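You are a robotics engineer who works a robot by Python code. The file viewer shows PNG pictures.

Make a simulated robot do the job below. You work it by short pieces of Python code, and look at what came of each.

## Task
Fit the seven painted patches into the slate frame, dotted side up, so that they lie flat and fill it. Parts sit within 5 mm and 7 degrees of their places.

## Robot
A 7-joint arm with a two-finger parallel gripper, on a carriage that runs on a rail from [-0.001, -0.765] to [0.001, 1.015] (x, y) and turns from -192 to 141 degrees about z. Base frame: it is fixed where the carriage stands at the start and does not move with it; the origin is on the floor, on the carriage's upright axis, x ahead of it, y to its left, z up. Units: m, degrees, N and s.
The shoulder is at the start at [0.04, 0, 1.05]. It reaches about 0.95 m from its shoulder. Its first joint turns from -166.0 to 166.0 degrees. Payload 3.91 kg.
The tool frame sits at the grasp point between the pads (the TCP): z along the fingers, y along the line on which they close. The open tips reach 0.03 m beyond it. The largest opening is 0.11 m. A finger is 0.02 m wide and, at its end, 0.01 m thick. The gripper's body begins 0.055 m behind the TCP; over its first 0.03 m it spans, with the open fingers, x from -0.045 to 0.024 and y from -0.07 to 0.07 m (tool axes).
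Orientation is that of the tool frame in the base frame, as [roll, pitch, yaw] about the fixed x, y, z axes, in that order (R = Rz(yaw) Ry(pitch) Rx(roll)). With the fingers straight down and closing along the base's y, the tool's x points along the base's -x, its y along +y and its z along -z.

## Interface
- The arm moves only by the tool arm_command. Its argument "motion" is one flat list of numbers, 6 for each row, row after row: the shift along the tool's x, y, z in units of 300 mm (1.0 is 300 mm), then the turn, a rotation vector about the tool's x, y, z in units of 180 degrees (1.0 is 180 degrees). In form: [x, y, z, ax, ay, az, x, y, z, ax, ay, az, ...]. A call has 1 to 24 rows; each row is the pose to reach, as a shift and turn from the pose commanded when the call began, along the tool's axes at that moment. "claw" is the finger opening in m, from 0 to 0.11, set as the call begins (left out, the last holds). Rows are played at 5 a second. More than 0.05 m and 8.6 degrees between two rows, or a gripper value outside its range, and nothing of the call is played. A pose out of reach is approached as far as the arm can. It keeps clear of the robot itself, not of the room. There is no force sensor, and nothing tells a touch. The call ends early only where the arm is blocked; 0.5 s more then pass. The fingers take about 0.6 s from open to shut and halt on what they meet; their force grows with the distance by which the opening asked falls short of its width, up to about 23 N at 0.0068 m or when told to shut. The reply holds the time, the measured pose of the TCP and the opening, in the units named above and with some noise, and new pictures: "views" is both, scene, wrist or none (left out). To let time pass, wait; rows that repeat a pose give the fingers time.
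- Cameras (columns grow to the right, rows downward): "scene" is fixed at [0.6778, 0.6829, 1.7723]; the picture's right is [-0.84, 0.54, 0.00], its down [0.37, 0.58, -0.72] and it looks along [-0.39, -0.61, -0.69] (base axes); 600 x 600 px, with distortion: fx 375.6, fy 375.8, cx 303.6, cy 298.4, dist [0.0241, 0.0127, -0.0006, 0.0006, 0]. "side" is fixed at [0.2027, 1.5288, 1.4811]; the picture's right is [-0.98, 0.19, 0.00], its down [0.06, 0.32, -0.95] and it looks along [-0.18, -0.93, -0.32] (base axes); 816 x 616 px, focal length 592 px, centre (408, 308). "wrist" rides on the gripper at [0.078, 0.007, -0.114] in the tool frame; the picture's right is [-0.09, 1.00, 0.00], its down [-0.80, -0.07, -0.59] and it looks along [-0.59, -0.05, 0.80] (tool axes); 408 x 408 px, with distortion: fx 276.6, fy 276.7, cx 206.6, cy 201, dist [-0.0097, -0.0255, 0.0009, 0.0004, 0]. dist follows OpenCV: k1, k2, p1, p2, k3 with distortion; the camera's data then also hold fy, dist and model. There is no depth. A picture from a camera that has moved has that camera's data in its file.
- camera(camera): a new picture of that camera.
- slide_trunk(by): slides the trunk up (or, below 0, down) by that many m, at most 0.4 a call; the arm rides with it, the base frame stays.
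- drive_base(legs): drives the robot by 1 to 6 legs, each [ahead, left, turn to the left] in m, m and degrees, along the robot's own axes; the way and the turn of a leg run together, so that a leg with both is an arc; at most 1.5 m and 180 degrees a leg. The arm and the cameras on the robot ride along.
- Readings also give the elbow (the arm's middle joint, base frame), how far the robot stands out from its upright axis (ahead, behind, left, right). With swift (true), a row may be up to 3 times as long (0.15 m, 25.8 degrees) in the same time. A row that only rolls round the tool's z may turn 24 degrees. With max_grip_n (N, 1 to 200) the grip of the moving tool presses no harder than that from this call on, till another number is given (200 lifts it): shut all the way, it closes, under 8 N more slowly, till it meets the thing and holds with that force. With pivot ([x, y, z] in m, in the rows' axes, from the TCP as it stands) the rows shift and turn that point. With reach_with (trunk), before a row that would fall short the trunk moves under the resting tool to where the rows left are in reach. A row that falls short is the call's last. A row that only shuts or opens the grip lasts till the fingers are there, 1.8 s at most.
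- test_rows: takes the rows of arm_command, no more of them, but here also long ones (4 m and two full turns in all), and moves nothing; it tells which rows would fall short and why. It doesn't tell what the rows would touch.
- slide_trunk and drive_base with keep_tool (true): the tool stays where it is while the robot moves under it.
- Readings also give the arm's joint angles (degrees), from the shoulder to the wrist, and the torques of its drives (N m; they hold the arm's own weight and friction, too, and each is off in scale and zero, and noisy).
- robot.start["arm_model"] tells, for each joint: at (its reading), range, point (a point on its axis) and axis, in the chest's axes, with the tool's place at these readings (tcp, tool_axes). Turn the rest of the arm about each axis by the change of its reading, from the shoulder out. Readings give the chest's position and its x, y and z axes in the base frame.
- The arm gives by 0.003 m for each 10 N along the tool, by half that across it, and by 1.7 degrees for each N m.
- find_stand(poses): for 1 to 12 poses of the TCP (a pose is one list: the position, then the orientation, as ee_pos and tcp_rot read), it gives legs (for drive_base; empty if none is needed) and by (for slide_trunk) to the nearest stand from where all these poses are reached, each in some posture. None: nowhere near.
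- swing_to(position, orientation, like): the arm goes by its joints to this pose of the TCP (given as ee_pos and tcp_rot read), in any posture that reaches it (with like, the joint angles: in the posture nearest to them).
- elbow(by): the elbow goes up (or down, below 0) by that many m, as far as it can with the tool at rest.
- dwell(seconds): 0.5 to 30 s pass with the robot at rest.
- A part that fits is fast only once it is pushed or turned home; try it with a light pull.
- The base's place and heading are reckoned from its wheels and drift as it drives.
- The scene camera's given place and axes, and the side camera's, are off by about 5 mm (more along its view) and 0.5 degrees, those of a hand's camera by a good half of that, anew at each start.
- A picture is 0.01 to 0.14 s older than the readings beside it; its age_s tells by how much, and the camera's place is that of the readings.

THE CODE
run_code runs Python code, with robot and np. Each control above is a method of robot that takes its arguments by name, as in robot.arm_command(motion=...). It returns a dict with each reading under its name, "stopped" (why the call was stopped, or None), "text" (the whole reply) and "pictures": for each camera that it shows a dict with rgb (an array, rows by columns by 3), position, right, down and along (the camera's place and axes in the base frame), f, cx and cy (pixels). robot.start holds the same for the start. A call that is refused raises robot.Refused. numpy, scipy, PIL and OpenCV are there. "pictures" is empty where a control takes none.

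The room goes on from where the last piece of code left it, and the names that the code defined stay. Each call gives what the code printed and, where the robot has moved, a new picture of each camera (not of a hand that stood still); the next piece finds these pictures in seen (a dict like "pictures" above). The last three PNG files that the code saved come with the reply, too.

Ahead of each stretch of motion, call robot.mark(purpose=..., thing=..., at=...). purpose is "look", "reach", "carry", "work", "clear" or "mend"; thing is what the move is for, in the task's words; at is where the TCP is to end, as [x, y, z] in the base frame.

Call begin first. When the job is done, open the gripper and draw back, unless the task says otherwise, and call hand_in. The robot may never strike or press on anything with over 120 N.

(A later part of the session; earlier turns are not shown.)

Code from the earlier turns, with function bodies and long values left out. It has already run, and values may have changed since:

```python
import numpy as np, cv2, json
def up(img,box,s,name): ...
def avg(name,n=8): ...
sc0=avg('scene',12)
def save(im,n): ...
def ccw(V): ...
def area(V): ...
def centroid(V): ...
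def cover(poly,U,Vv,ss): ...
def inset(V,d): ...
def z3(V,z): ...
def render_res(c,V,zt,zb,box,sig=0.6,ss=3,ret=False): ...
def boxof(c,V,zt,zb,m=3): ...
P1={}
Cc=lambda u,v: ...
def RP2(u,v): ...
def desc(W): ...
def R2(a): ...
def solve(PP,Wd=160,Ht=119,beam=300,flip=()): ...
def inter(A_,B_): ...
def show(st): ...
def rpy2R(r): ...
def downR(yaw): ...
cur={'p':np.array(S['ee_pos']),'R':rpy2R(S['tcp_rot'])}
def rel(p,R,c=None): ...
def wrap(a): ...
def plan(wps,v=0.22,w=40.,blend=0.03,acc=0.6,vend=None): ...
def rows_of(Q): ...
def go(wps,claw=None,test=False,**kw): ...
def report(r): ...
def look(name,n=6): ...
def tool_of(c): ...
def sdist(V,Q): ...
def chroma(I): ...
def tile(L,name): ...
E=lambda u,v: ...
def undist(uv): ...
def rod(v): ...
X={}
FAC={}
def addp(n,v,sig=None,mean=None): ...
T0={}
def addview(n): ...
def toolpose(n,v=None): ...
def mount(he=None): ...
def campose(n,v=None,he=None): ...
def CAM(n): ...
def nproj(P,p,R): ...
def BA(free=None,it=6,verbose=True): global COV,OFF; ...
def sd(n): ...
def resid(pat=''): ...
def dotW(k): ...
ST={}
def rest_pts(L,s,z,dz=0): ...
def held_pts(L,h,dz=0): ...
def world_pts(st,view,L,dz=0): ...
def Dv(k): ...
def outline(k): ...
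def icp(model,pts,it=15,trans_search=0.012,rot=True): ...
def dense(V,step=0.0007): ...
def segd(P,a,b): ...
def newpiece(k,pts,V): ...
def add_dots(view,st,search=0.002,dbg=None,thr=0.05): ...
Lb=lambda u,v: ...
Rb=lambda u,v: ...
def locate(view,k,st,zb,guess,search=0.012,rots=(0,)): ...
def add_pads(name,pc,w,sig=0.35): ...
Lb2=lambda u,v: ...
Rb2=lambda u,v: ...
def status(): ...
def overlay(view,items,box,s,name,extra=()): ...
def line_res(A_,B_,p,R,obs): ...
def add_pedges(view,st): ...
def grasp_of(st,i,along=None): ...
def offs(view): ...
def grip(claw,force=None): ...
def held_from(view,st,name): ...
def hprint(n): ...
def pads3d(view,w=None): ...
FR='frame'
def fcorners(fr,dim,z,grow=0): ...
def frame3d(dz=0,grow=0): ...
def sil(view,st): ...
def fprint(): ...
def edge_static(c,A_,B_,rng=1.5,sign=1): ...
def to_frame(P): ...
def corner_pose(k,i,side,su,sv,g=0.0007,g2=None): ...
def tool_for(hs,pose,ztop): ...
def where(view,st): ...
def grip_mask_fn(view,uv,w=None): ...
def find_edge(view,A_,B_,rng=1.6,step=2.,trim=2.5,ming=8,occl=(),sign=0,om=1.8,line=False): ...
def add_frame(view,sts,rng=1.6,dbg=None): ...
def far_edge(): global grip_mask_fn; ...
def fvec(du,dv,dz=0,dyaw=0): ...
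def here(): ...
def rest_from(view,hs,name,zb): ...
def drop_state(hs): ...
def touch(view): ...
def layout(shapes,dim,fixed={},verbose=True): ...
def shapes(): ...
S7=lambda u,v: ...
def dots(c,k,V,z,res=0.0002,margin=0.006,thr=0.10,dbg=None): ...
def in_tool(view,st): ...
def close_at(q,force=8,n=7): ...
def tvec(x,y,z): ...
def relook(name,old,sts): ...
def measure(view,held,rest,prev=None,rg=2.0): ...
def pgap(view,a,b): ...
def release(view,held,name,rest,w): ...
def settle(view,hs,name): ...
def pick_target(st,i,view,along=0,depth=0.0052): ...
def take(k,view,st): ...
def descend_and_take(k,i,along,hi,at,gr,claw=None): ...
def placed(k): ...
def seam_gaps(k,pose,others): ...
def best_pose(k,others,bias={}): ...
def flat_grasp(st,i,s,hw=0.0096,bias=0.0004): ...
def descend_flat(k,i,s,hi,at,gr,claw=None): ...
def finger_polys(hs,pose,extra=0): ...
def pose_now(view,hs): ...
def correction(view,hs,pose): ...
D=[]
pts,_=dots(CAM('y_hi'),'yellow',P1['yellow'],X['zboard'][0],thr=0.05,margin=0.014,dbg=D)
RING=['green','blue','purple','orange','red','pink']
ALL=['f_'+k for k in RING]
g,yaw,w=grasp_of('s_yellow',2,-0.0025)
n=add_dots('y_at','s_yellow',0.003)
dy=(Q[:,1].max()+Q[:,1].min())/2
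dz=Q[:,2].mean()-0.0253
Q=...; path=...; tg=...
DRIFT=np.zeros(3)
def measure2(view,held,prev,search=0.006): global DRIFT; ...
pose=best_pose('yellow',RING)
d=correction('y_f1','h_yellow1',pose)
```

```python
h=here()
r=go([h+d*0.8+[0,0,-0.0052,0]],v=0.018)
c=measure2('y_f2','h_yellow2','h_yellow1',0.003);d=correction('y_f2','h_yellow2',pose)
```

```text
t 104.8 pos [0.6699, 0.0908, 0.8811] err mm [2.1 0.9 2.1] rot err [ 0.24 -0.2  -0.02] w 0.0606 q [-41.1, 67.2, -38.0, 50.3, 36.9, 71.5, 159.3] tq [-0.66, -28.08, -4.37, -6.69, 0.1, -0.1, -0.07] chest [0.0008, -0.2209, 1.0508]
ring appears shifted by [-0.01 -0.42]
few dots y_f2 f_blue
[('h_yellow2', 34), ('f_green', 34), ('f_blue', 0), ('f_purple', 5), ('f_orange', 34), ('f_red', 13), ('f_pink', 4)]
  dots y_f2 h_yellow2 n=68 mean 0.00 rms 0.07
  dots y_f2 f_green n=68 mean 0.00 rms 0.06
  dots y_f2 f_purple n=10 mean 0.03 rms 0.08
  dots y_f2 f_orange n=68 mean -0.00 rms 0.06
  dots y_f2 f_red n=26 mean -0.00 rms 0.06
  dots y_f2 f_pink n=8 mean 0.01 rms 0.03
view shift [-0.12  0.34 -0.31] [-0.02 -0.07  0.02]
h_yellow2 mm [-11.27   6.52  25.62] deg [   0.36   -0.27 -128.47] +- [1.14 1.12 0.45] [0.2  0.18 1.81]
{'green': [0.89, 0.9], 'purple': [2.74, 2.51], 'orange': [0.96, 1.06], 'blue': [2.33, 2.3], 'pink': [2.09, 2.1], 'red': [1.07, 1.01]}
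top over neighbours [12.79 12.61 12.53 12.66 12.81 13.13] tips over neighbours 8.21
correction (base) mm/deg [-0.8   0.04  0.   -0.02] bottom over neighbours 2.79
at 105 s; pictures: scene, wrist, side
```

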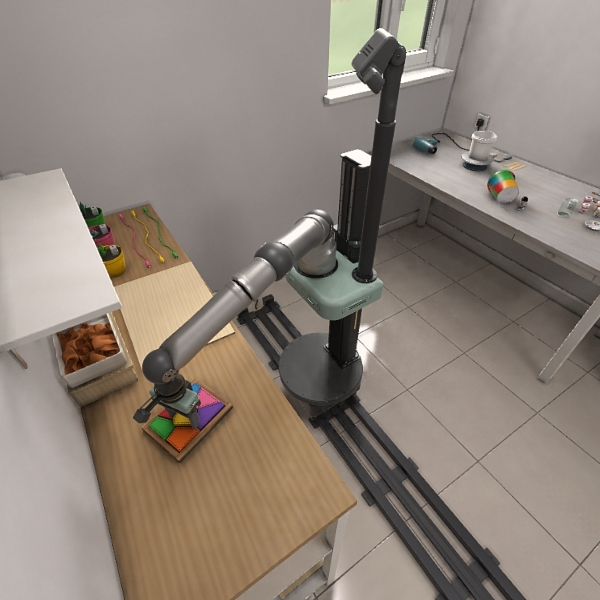

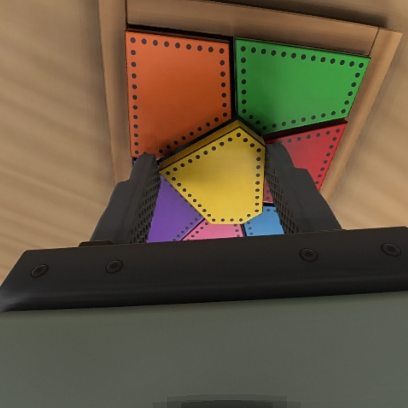

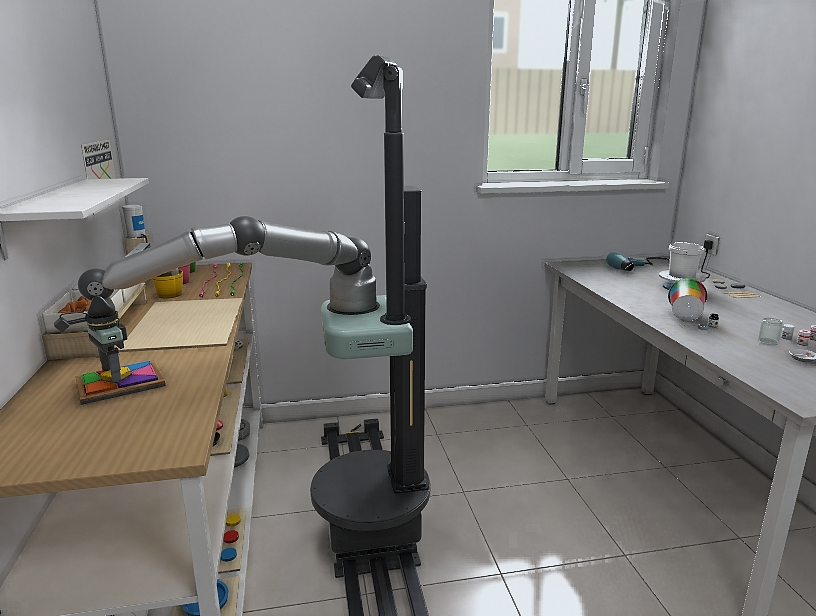

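```python
h=here();dd=np.array([-0.0005,0,0,0])
r=go([h+dd+[0,0,-0.0008,0],h+dd+[0,0,-0.0064,0]],v=0.014,blend=0.0005)
c=measure2('y_f3','h_yellow3','h_yellow2',0.003);d=correction('y_f3','h_yellow3',pose)
```

```text
t 106.3 pos [0.6701, 0.0916, 0.8728] err mm [2.8 1.7 0.2] rot err [ 0.24 -0.2  -0.02] w 0.0606 q [-41.1, 67.8, -37.8, 50.2, 37.0, 71.1, 159.4] tq [-0.11, -27.73, -4.64, -7.67, 0.06, -0.04, 0.01] chest [0.0009, -0.2209, 1.0508]
ring appears shifted by [ 1.41 -0.21]
[('h_yellow3', 34), ('f_green', 34), ('f_blue', 5), ('f_purple', 11), ('f_orange', 32), ('f_red', 13), ('f_pink', 3)]
  dots y_f3 h_yellow3 n=68 mean 0.00 rms 0.07
  dots y_f3 f_green n=68 mean -0.03 rms 0.08
  dots y_f3 f_blue n=10 mean -0.07 rms 0.10
  dots y_f3 f_purple n=22 mean 0.01 rms 0.09
  dots y_f3 f_orange n=64 mean 0.05 rms 0.11
  dots y_f3 f_red n=26 mean 0.01 rms 0.07
  dots y_f3 f_pink n=6 mean -0.07 rms 0.12
view shift [-1.23  0.37  0.66] [ 0.05 -0.04  0.02]
h_yellow3 mm [-11.26   6.52  25.61] deg [   0.34   -0.26 -128.46] +- [1.11 1.1  0.45] [0.2  0.18 1.72]
{'green': [1.25, 1.26], 'purple': [2.07, 1.87], 'orange': [-0.0, 0.12], 'blue': [3.38, 3.36], 'pink': [2.51, 2.54], 'red': [2.17, 2.14]}
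top over neighbours [6.29 6.11 6.01 6.1  6.24 6.61] tips over neighbours 1.66
correction (base) mm/deg [-0.65 -1.18  0.   -0.05] bottom over neighbours -3.73
at 106 s; pictures: scene, wrist, side
```

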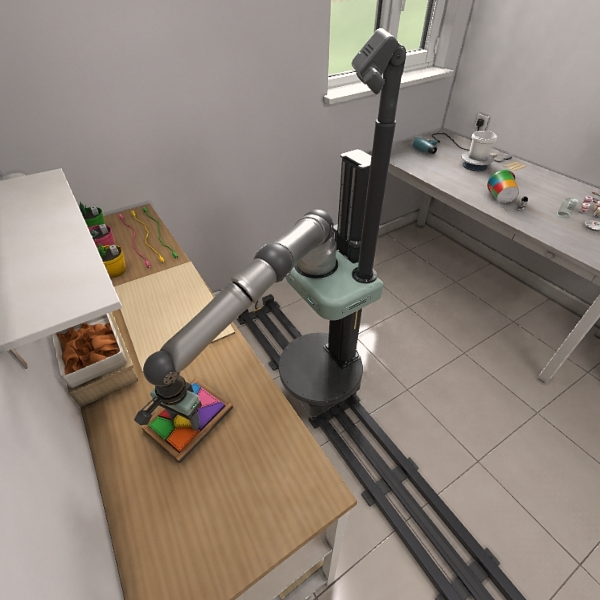

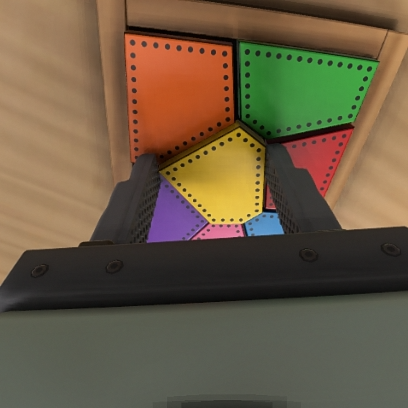

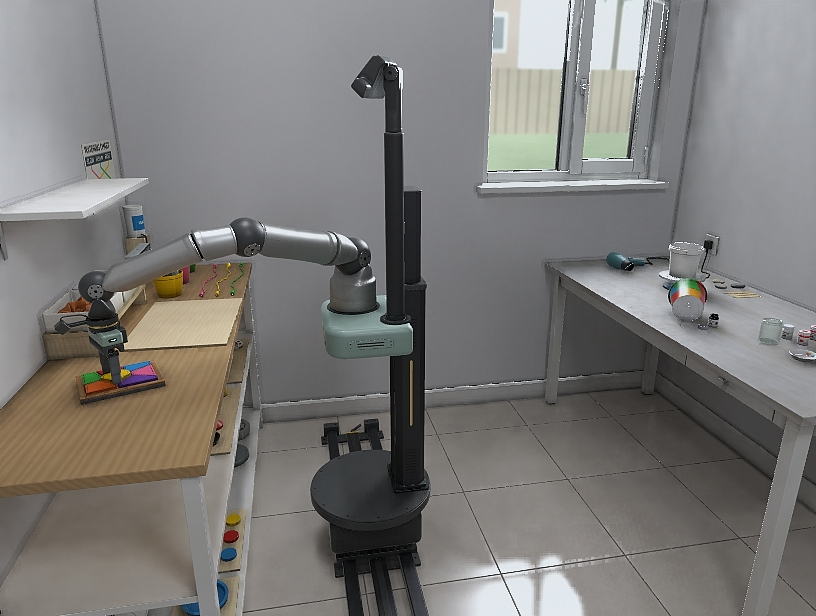

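```python
r=go([here()+np.array([-0.0005,-0.0009,-0.0009,0])],v=0.02)
c=measure2('y_f4','h_yellow4','h_yellow3',0.003);d=correction('y_f4','h_yellow4',pose)
pn,z=pose_now('y_f4','h_yellow4');mg=min(v.min() for v in seam_gaps('yellow',pn,RING).values())
if mg>0.3 and z-X['zslate'][0]<0.007:
    robot.mark(purpose='clear',thing='yellow patch',at=[0.60,0.05,0.97])
    grip(0.075)
    X['h_yellow4_']=X['h_yellow4']+[0,0,z-X['zslate'][0],0,0,0];ST['h_yellow4_']=ST['h_yellow4']
    c=measure2('y_f5','h_yellow5','h_yellow4_',0.003);del X['h_yellow4_']
    up(c['rgb'],(80,0,408,250),4,'b.png')
```

```text
t 107.3 pos [0.6683, 0.0892, 0.8741] err mm [1.5 0.2 2.4] rot err [ 0.24 -0.2  -0.02] w 0.0606 q [-41.3, 67.4, -37.8, 51.2, 37.0, 70.6, 159.0] tq [-0.37, -27.89, -4.73, -7.41, 0.07, -0.17, -0.04] chest [0.0008, -0.2209, 1.0508]
ring appears shifted by [-0.22 -0.17]
[('h_yellow4', 34), ('f_green', 34), ('f_blue', 3), ('f_purple', 12), ('f_orange', 34), ('f_red', 14), ('f_pink', 4)]
  dots y_f4 h_yellow4 n=68 mean 0.00 rms 0.07
  dots y_f4 f_green n=68 mean -0.03 rms 0.08
  dots y_f4 f_blue n=6 mean -0.05 rms 0.09
  dots y_f4 f_purple n=24 mean -0.03 rms 0.11
  dots y_f4 f_orange n=68 mean 0.05 rms 0.11
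  dots y_f4 f_red n=28 mean -0.00 rms 0.07
  dots y_f4 f_pink n=8 mean -0.02 rms 0.09
view shift [0.32 0.3  0.45] [ 0.02 -0.07 -0.02]
h_yellow4 mm [-11.26   6.52  25.6 ] deg [   0.34   -0.26 -128.46] +- [1.09 1.07 0.45] [0.2  0.18 1.65]
{'green': [1.94, 1.94], 'purple': [2.04, 1.82], 'orange': [2.47, 2.57], 'blue': [0.92, 0.89], 'pink': [0.53, 0.55], 'red': [0.88, 0.83]}
top over neighbours [6.12 5.94 5.86 5.98 6.14 6.47] tips over neighbours 1.53
correction (base) mm/deg [ 0.45  1.03  0.   -0.02] bottom over neighbours -3.87
t 107.8 pos [0.6683, 0.0893, 0.8741] err mm [1.5 0.3 2.4] rot err [ 0.24 -0.2  -0.02] w 0.0749 q [-41.3, 67.4, -37.8, 51.2, 37.0, 70.6, 159.0] tq [0.08, -27.27, -4.45, -7.14, 0.06, -0.01, -0.06] chest [0.0008, -0.2209, 1.0508]
stopped None
ring appears shifted by [-0.2  -0.14]
[('h_yellow5', 34), ('f_green', 34), ('f_blue', 8), ('f_purple', 17), ('f_orange', 34), ('f_red', 19), ('f_pink', 8)]
  dots y_f5 h_yellow5 n=68 mean -0.00 rms 0.07
  dots y_f5 f_green n=68 mean -0.03 rms 0.08
  dots y_f5 f_blue n=16 mean -0.03 rms 0.05
  dots y_f5 f_purple n=34 mean -0.02 rms 0.08
  dots y_f5 f_orange n=68 mean 0.05 rms 0.09
  dots y_f5 f_red n=38 mean -0.01 rms 0.08
  dots y_f5 f_pink n=16 mean 0.00 rms 0.06
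view shift [0.33 0.25 0.42] [ 0.04 -0.04 -0.03]
h_yellow5 mm [-11.26   6.28  31.96] deg [  -0.15   -0.31 -128.45] +- [1.06 1.05 0.46] [0.21 0.19 1.58]
{'green': [2.08, 2.09], 'purple': [1.84, 1.61], 'orange': [2.29, 2.39], 'blue': [1.13, 1.12], 'pink': [0.56, 0.58], 'red': [1.18, 1.13]}
top over neighbours [-0.25 -0.26 -0.25 -0.17 -0.15 -0.16] tips over neighbours 1.55
at 108 s; pictures: scene, wrist, side, b.png
```

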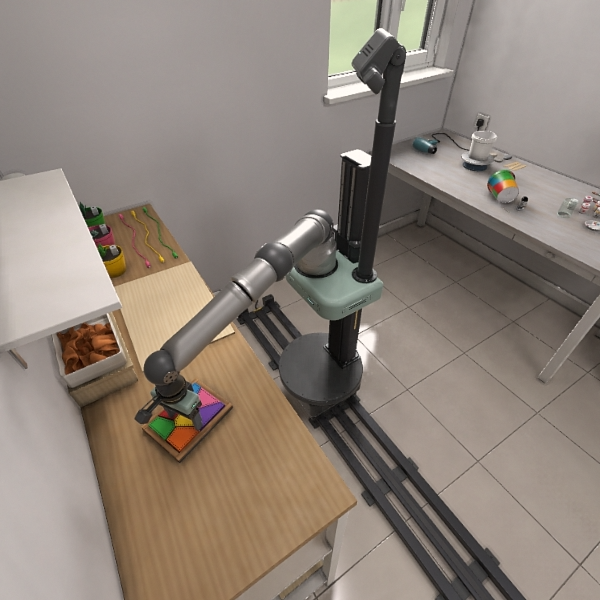

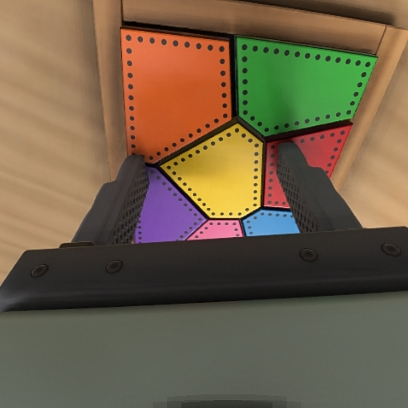

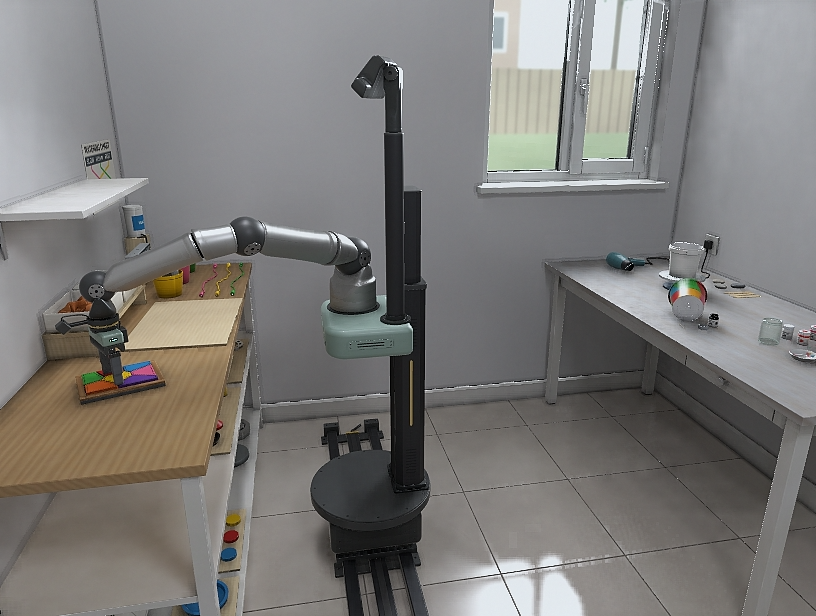

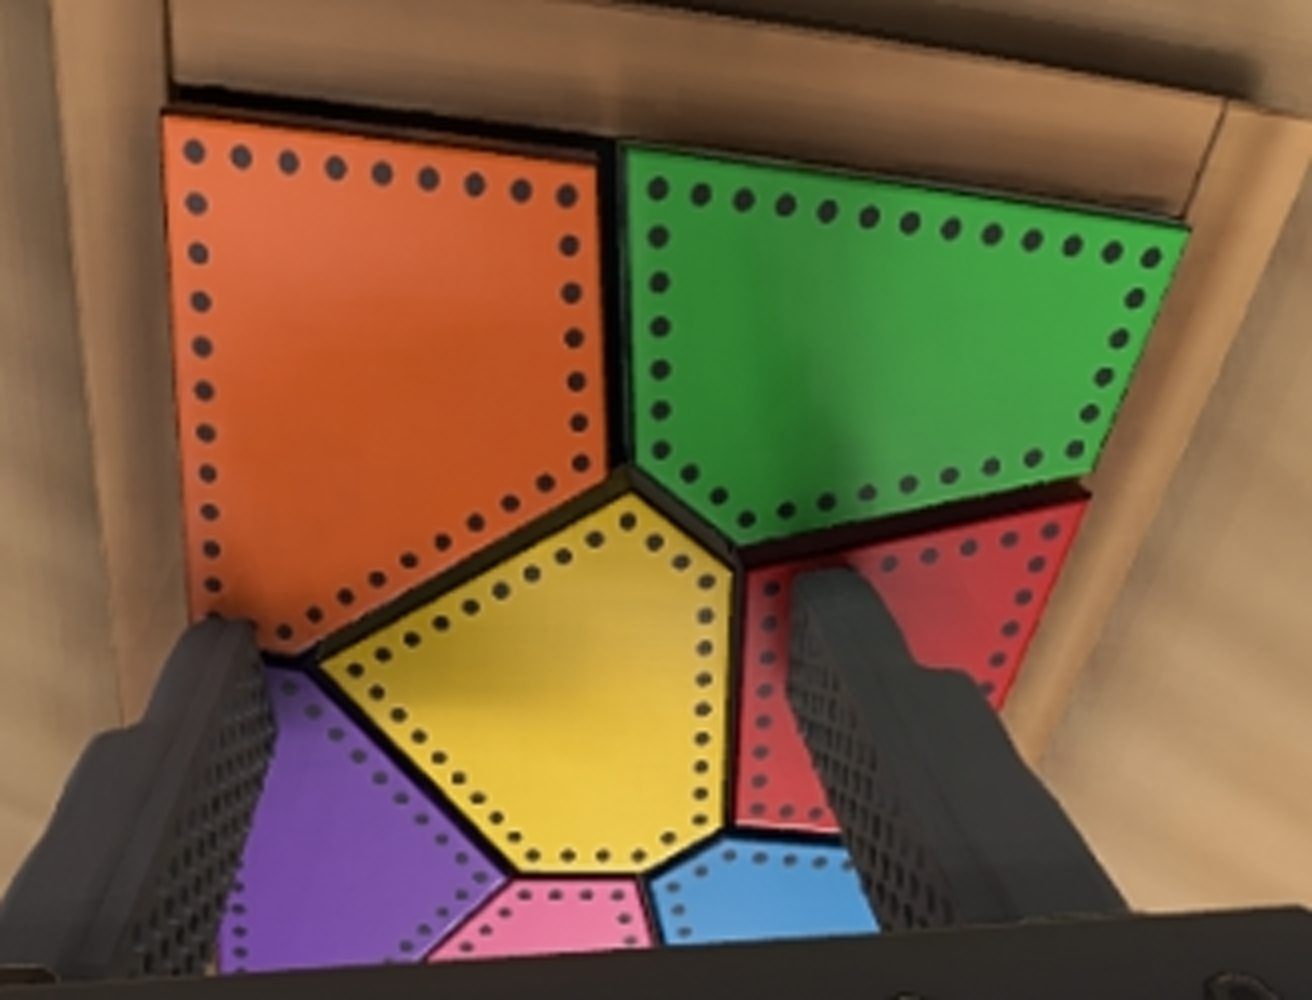

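```python
robot.mark(purpose='clear',thing='slate frame',at=[0.635,0.105,0.99])
r=go([here()+[0,0,0.05,0],(0.635,0.105,0.99,cur['yaw']+4)],blend=0.03,acc=0.7,claw=0.11)
rest_from('y_f5','h_yellow5','f_yellow','zslate')
c=look('end');addview('end');addp('v_end',np.zeros(6),[.004,.004,.0008,np.radians(.1),np.radians(.1),np.radians(.3)])
for k in RING+['yellow']:
    s=X['f_'+k];addp('e_'+k,s,[.005,.005,.05]);addp('ze_'+k,X['zslate'],0.005);ST['e_'+k]=(k,'rest','ze_'+k);add_dots('end','e_'+k,0.003)
add_frame('end',['e_'+k for k in RING+['yellow']],2)
add_dots('end','f_green',0.003);add_dots('end','f_blue',0.003);BA()
LAY,WALLS,PAIRS=layout(shapes(),X['fdim']*1000,verbose=False)
for k in RING+['yellow']:
    s=X['e_'+k];p=to_frame(s[:2])*1000;th=wrap(np.degrees(s[2]-X[FR][2]-LAY[k][2]));f=FAC.get('dots end e_'+k)
    print(k,'off its place %.1f mm, %.2f deg, height %.1f mm, dots'%(np.linalg.norm(p-LAY[k][:2]),th,(X['ze_'+k][0]-X['zslate'][0])*1000),len(f[1](*[X[b] for b in f[0]]))//2 if f else 0)
up(c['rgb'],(60,0,360,250),4,'a.png')
sc3=avg('scene',6);sd3=avg('side',6);up(sd3['rgb'],(68,348,175,410),11,'b.png')
save(np.hstack([cv2.resize(q['rgb'][180:480,30:270],None,fx=3,fy=3,interpolation=cv2.INTER_CUBIC) for q in(sc0,sc3)]),'c.png')
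```

```text
t 109.7 pos [0.6351, 0.1055, 0.9945] err mm [0.1 0.5 4.5] rot err [ 0.07 -0.44 -0.42] w 0.1098 q [-45.5, 56.3, -39.4, 53.6, 32.5, 78.8, 158.6] tq [0.52, -25.09, -4.43, -7.89, 0.13, 0.03, 0.03] chest [0.0007, -0.2209, 1.0508]
green off its place 1.1 mm, -0.10 deg, height 0.0 mm, dots 32
blue off its place 1.1 mm, 0.05 deg, height 0.2 mm, dots 33
purple off its place 1.0 mm, 0.06 deg, height -0.0 mm, dots 39
orange off its place 1.2 mm, -0.06 deg, height -0.3 mm, dots 26
red off its place 1.2 mm, 0.09 deg, height -0.1 mm, dots 30
pink off its place 0.2 mm, -0.14 deg, height -0.0 mm, dots 34
yellow off its place 1.3 mm, -0.03 deg, height -0.4 mm, dots 34
at 110 s; pictures: scene, wrist, side, a.png, b.png, c.png
```

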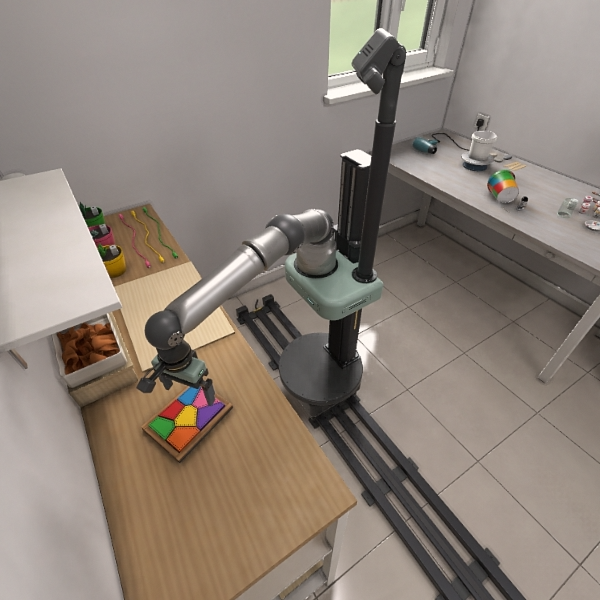

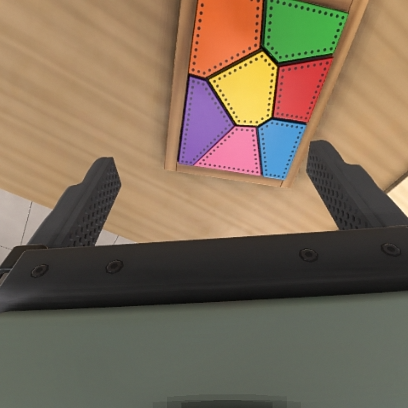

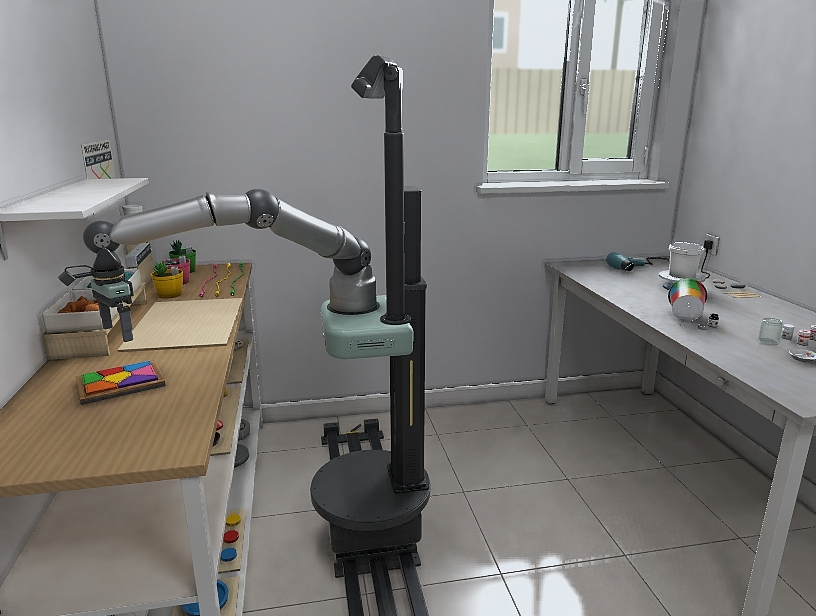

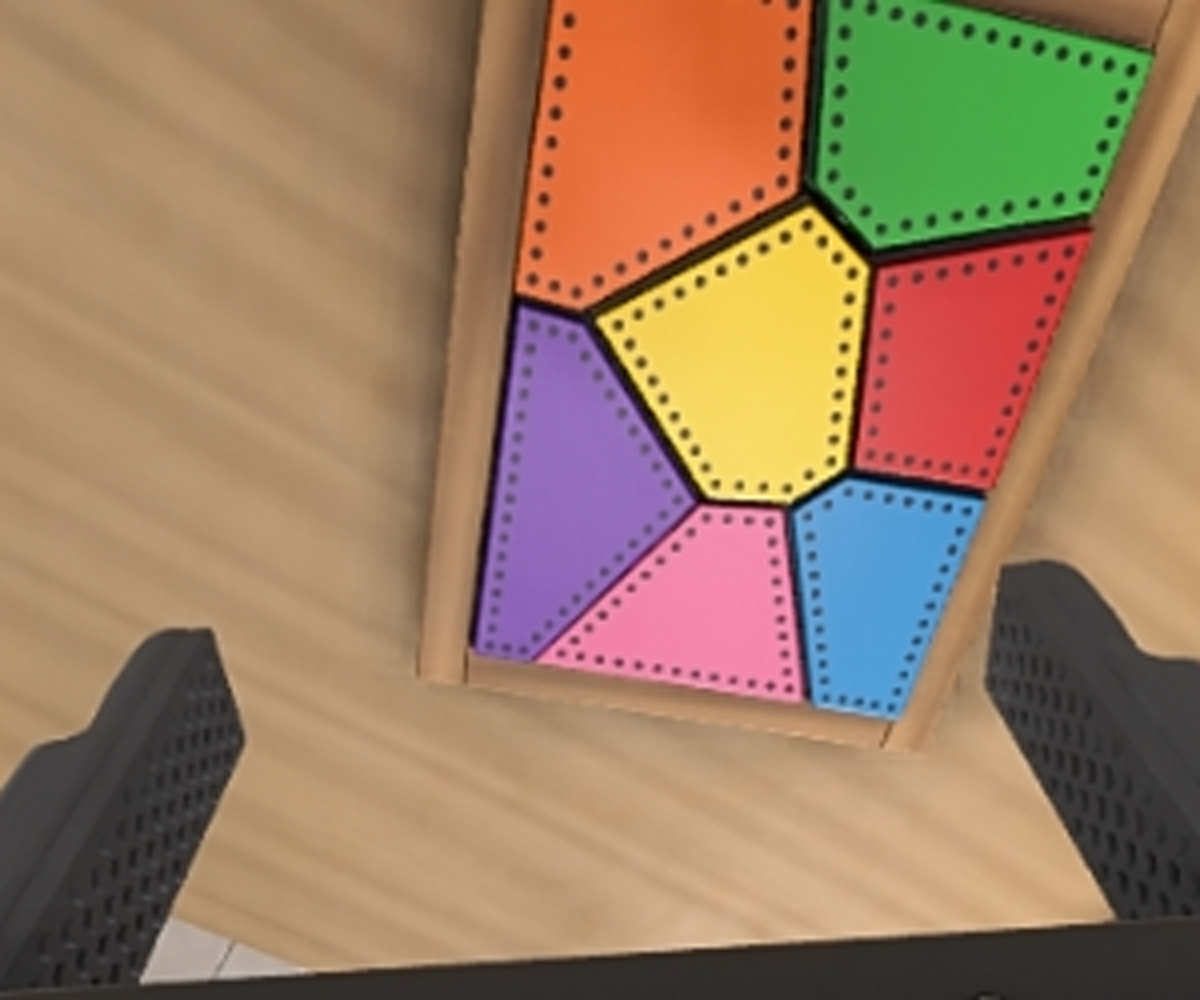

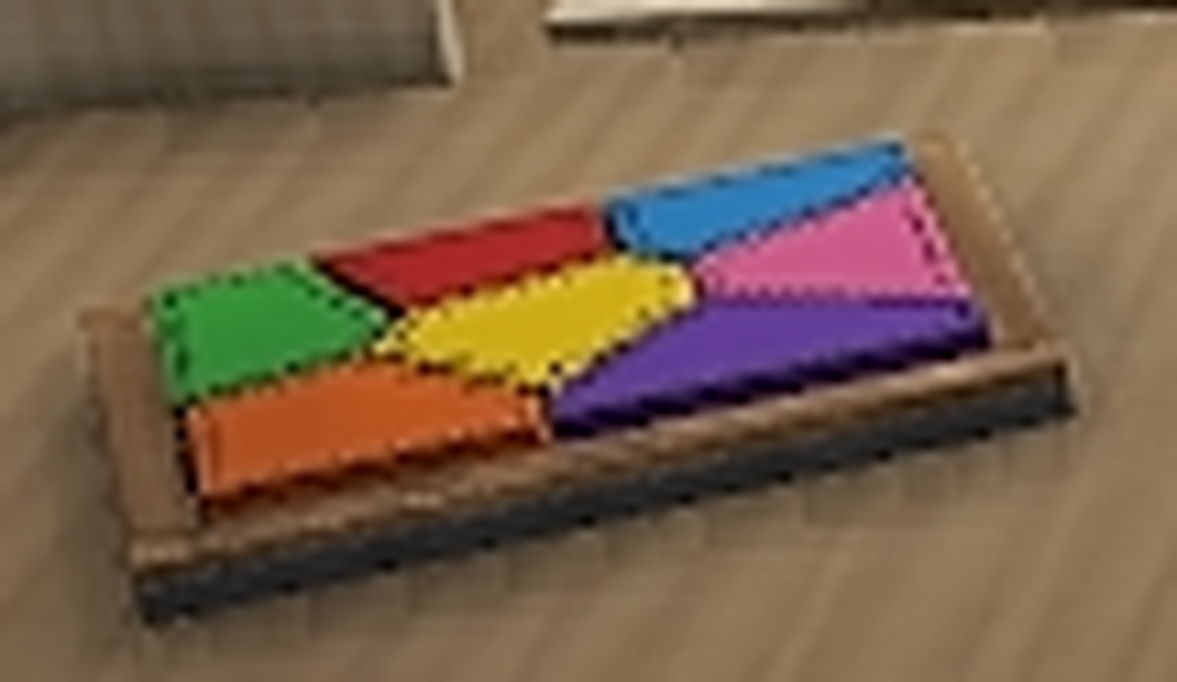

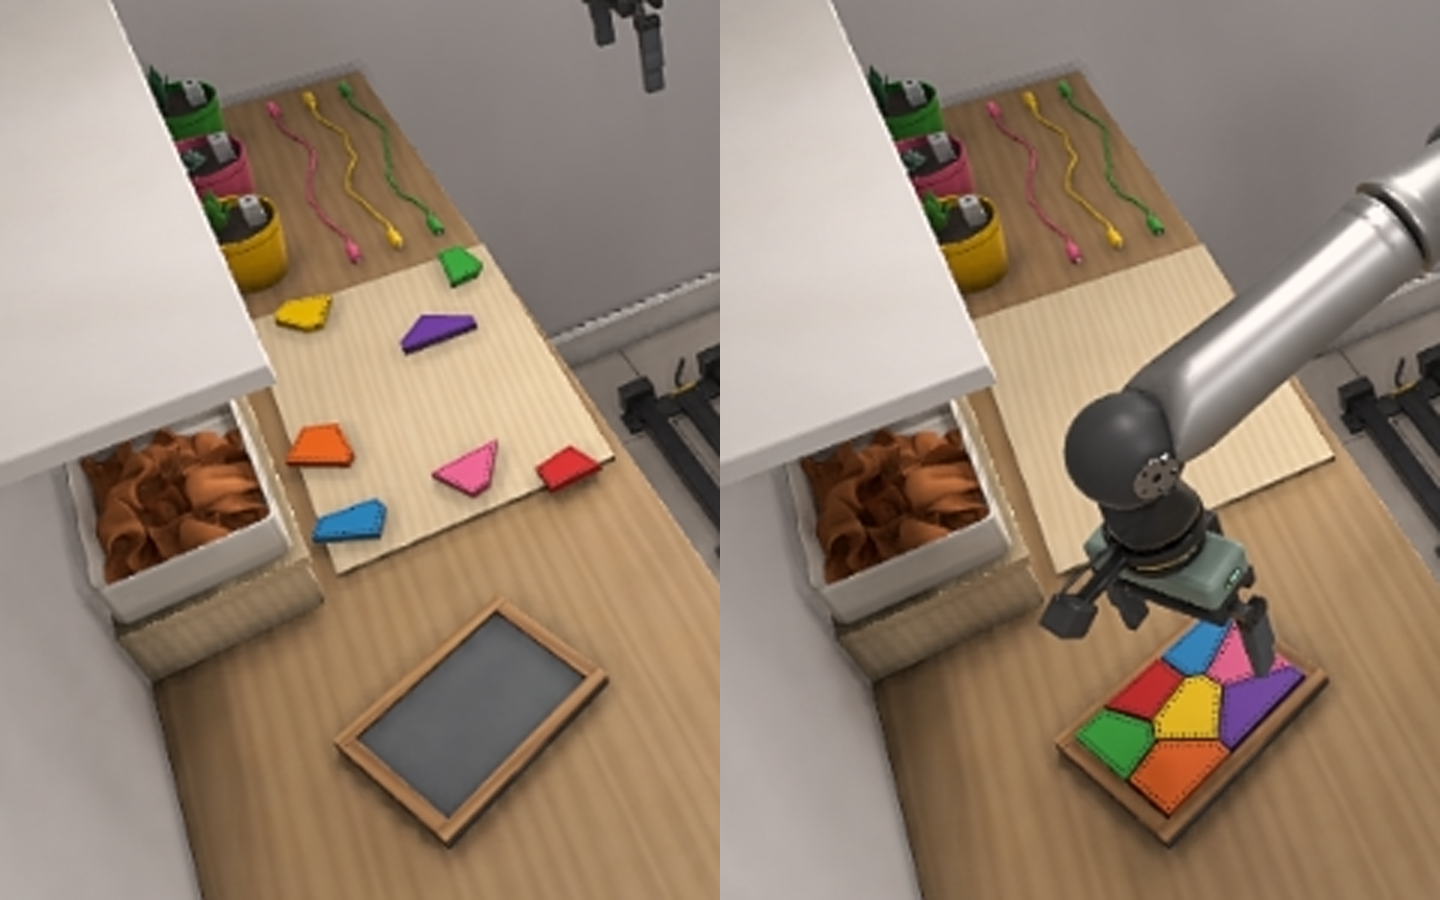

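Request:
hand_in()

```text
Handed in.
```

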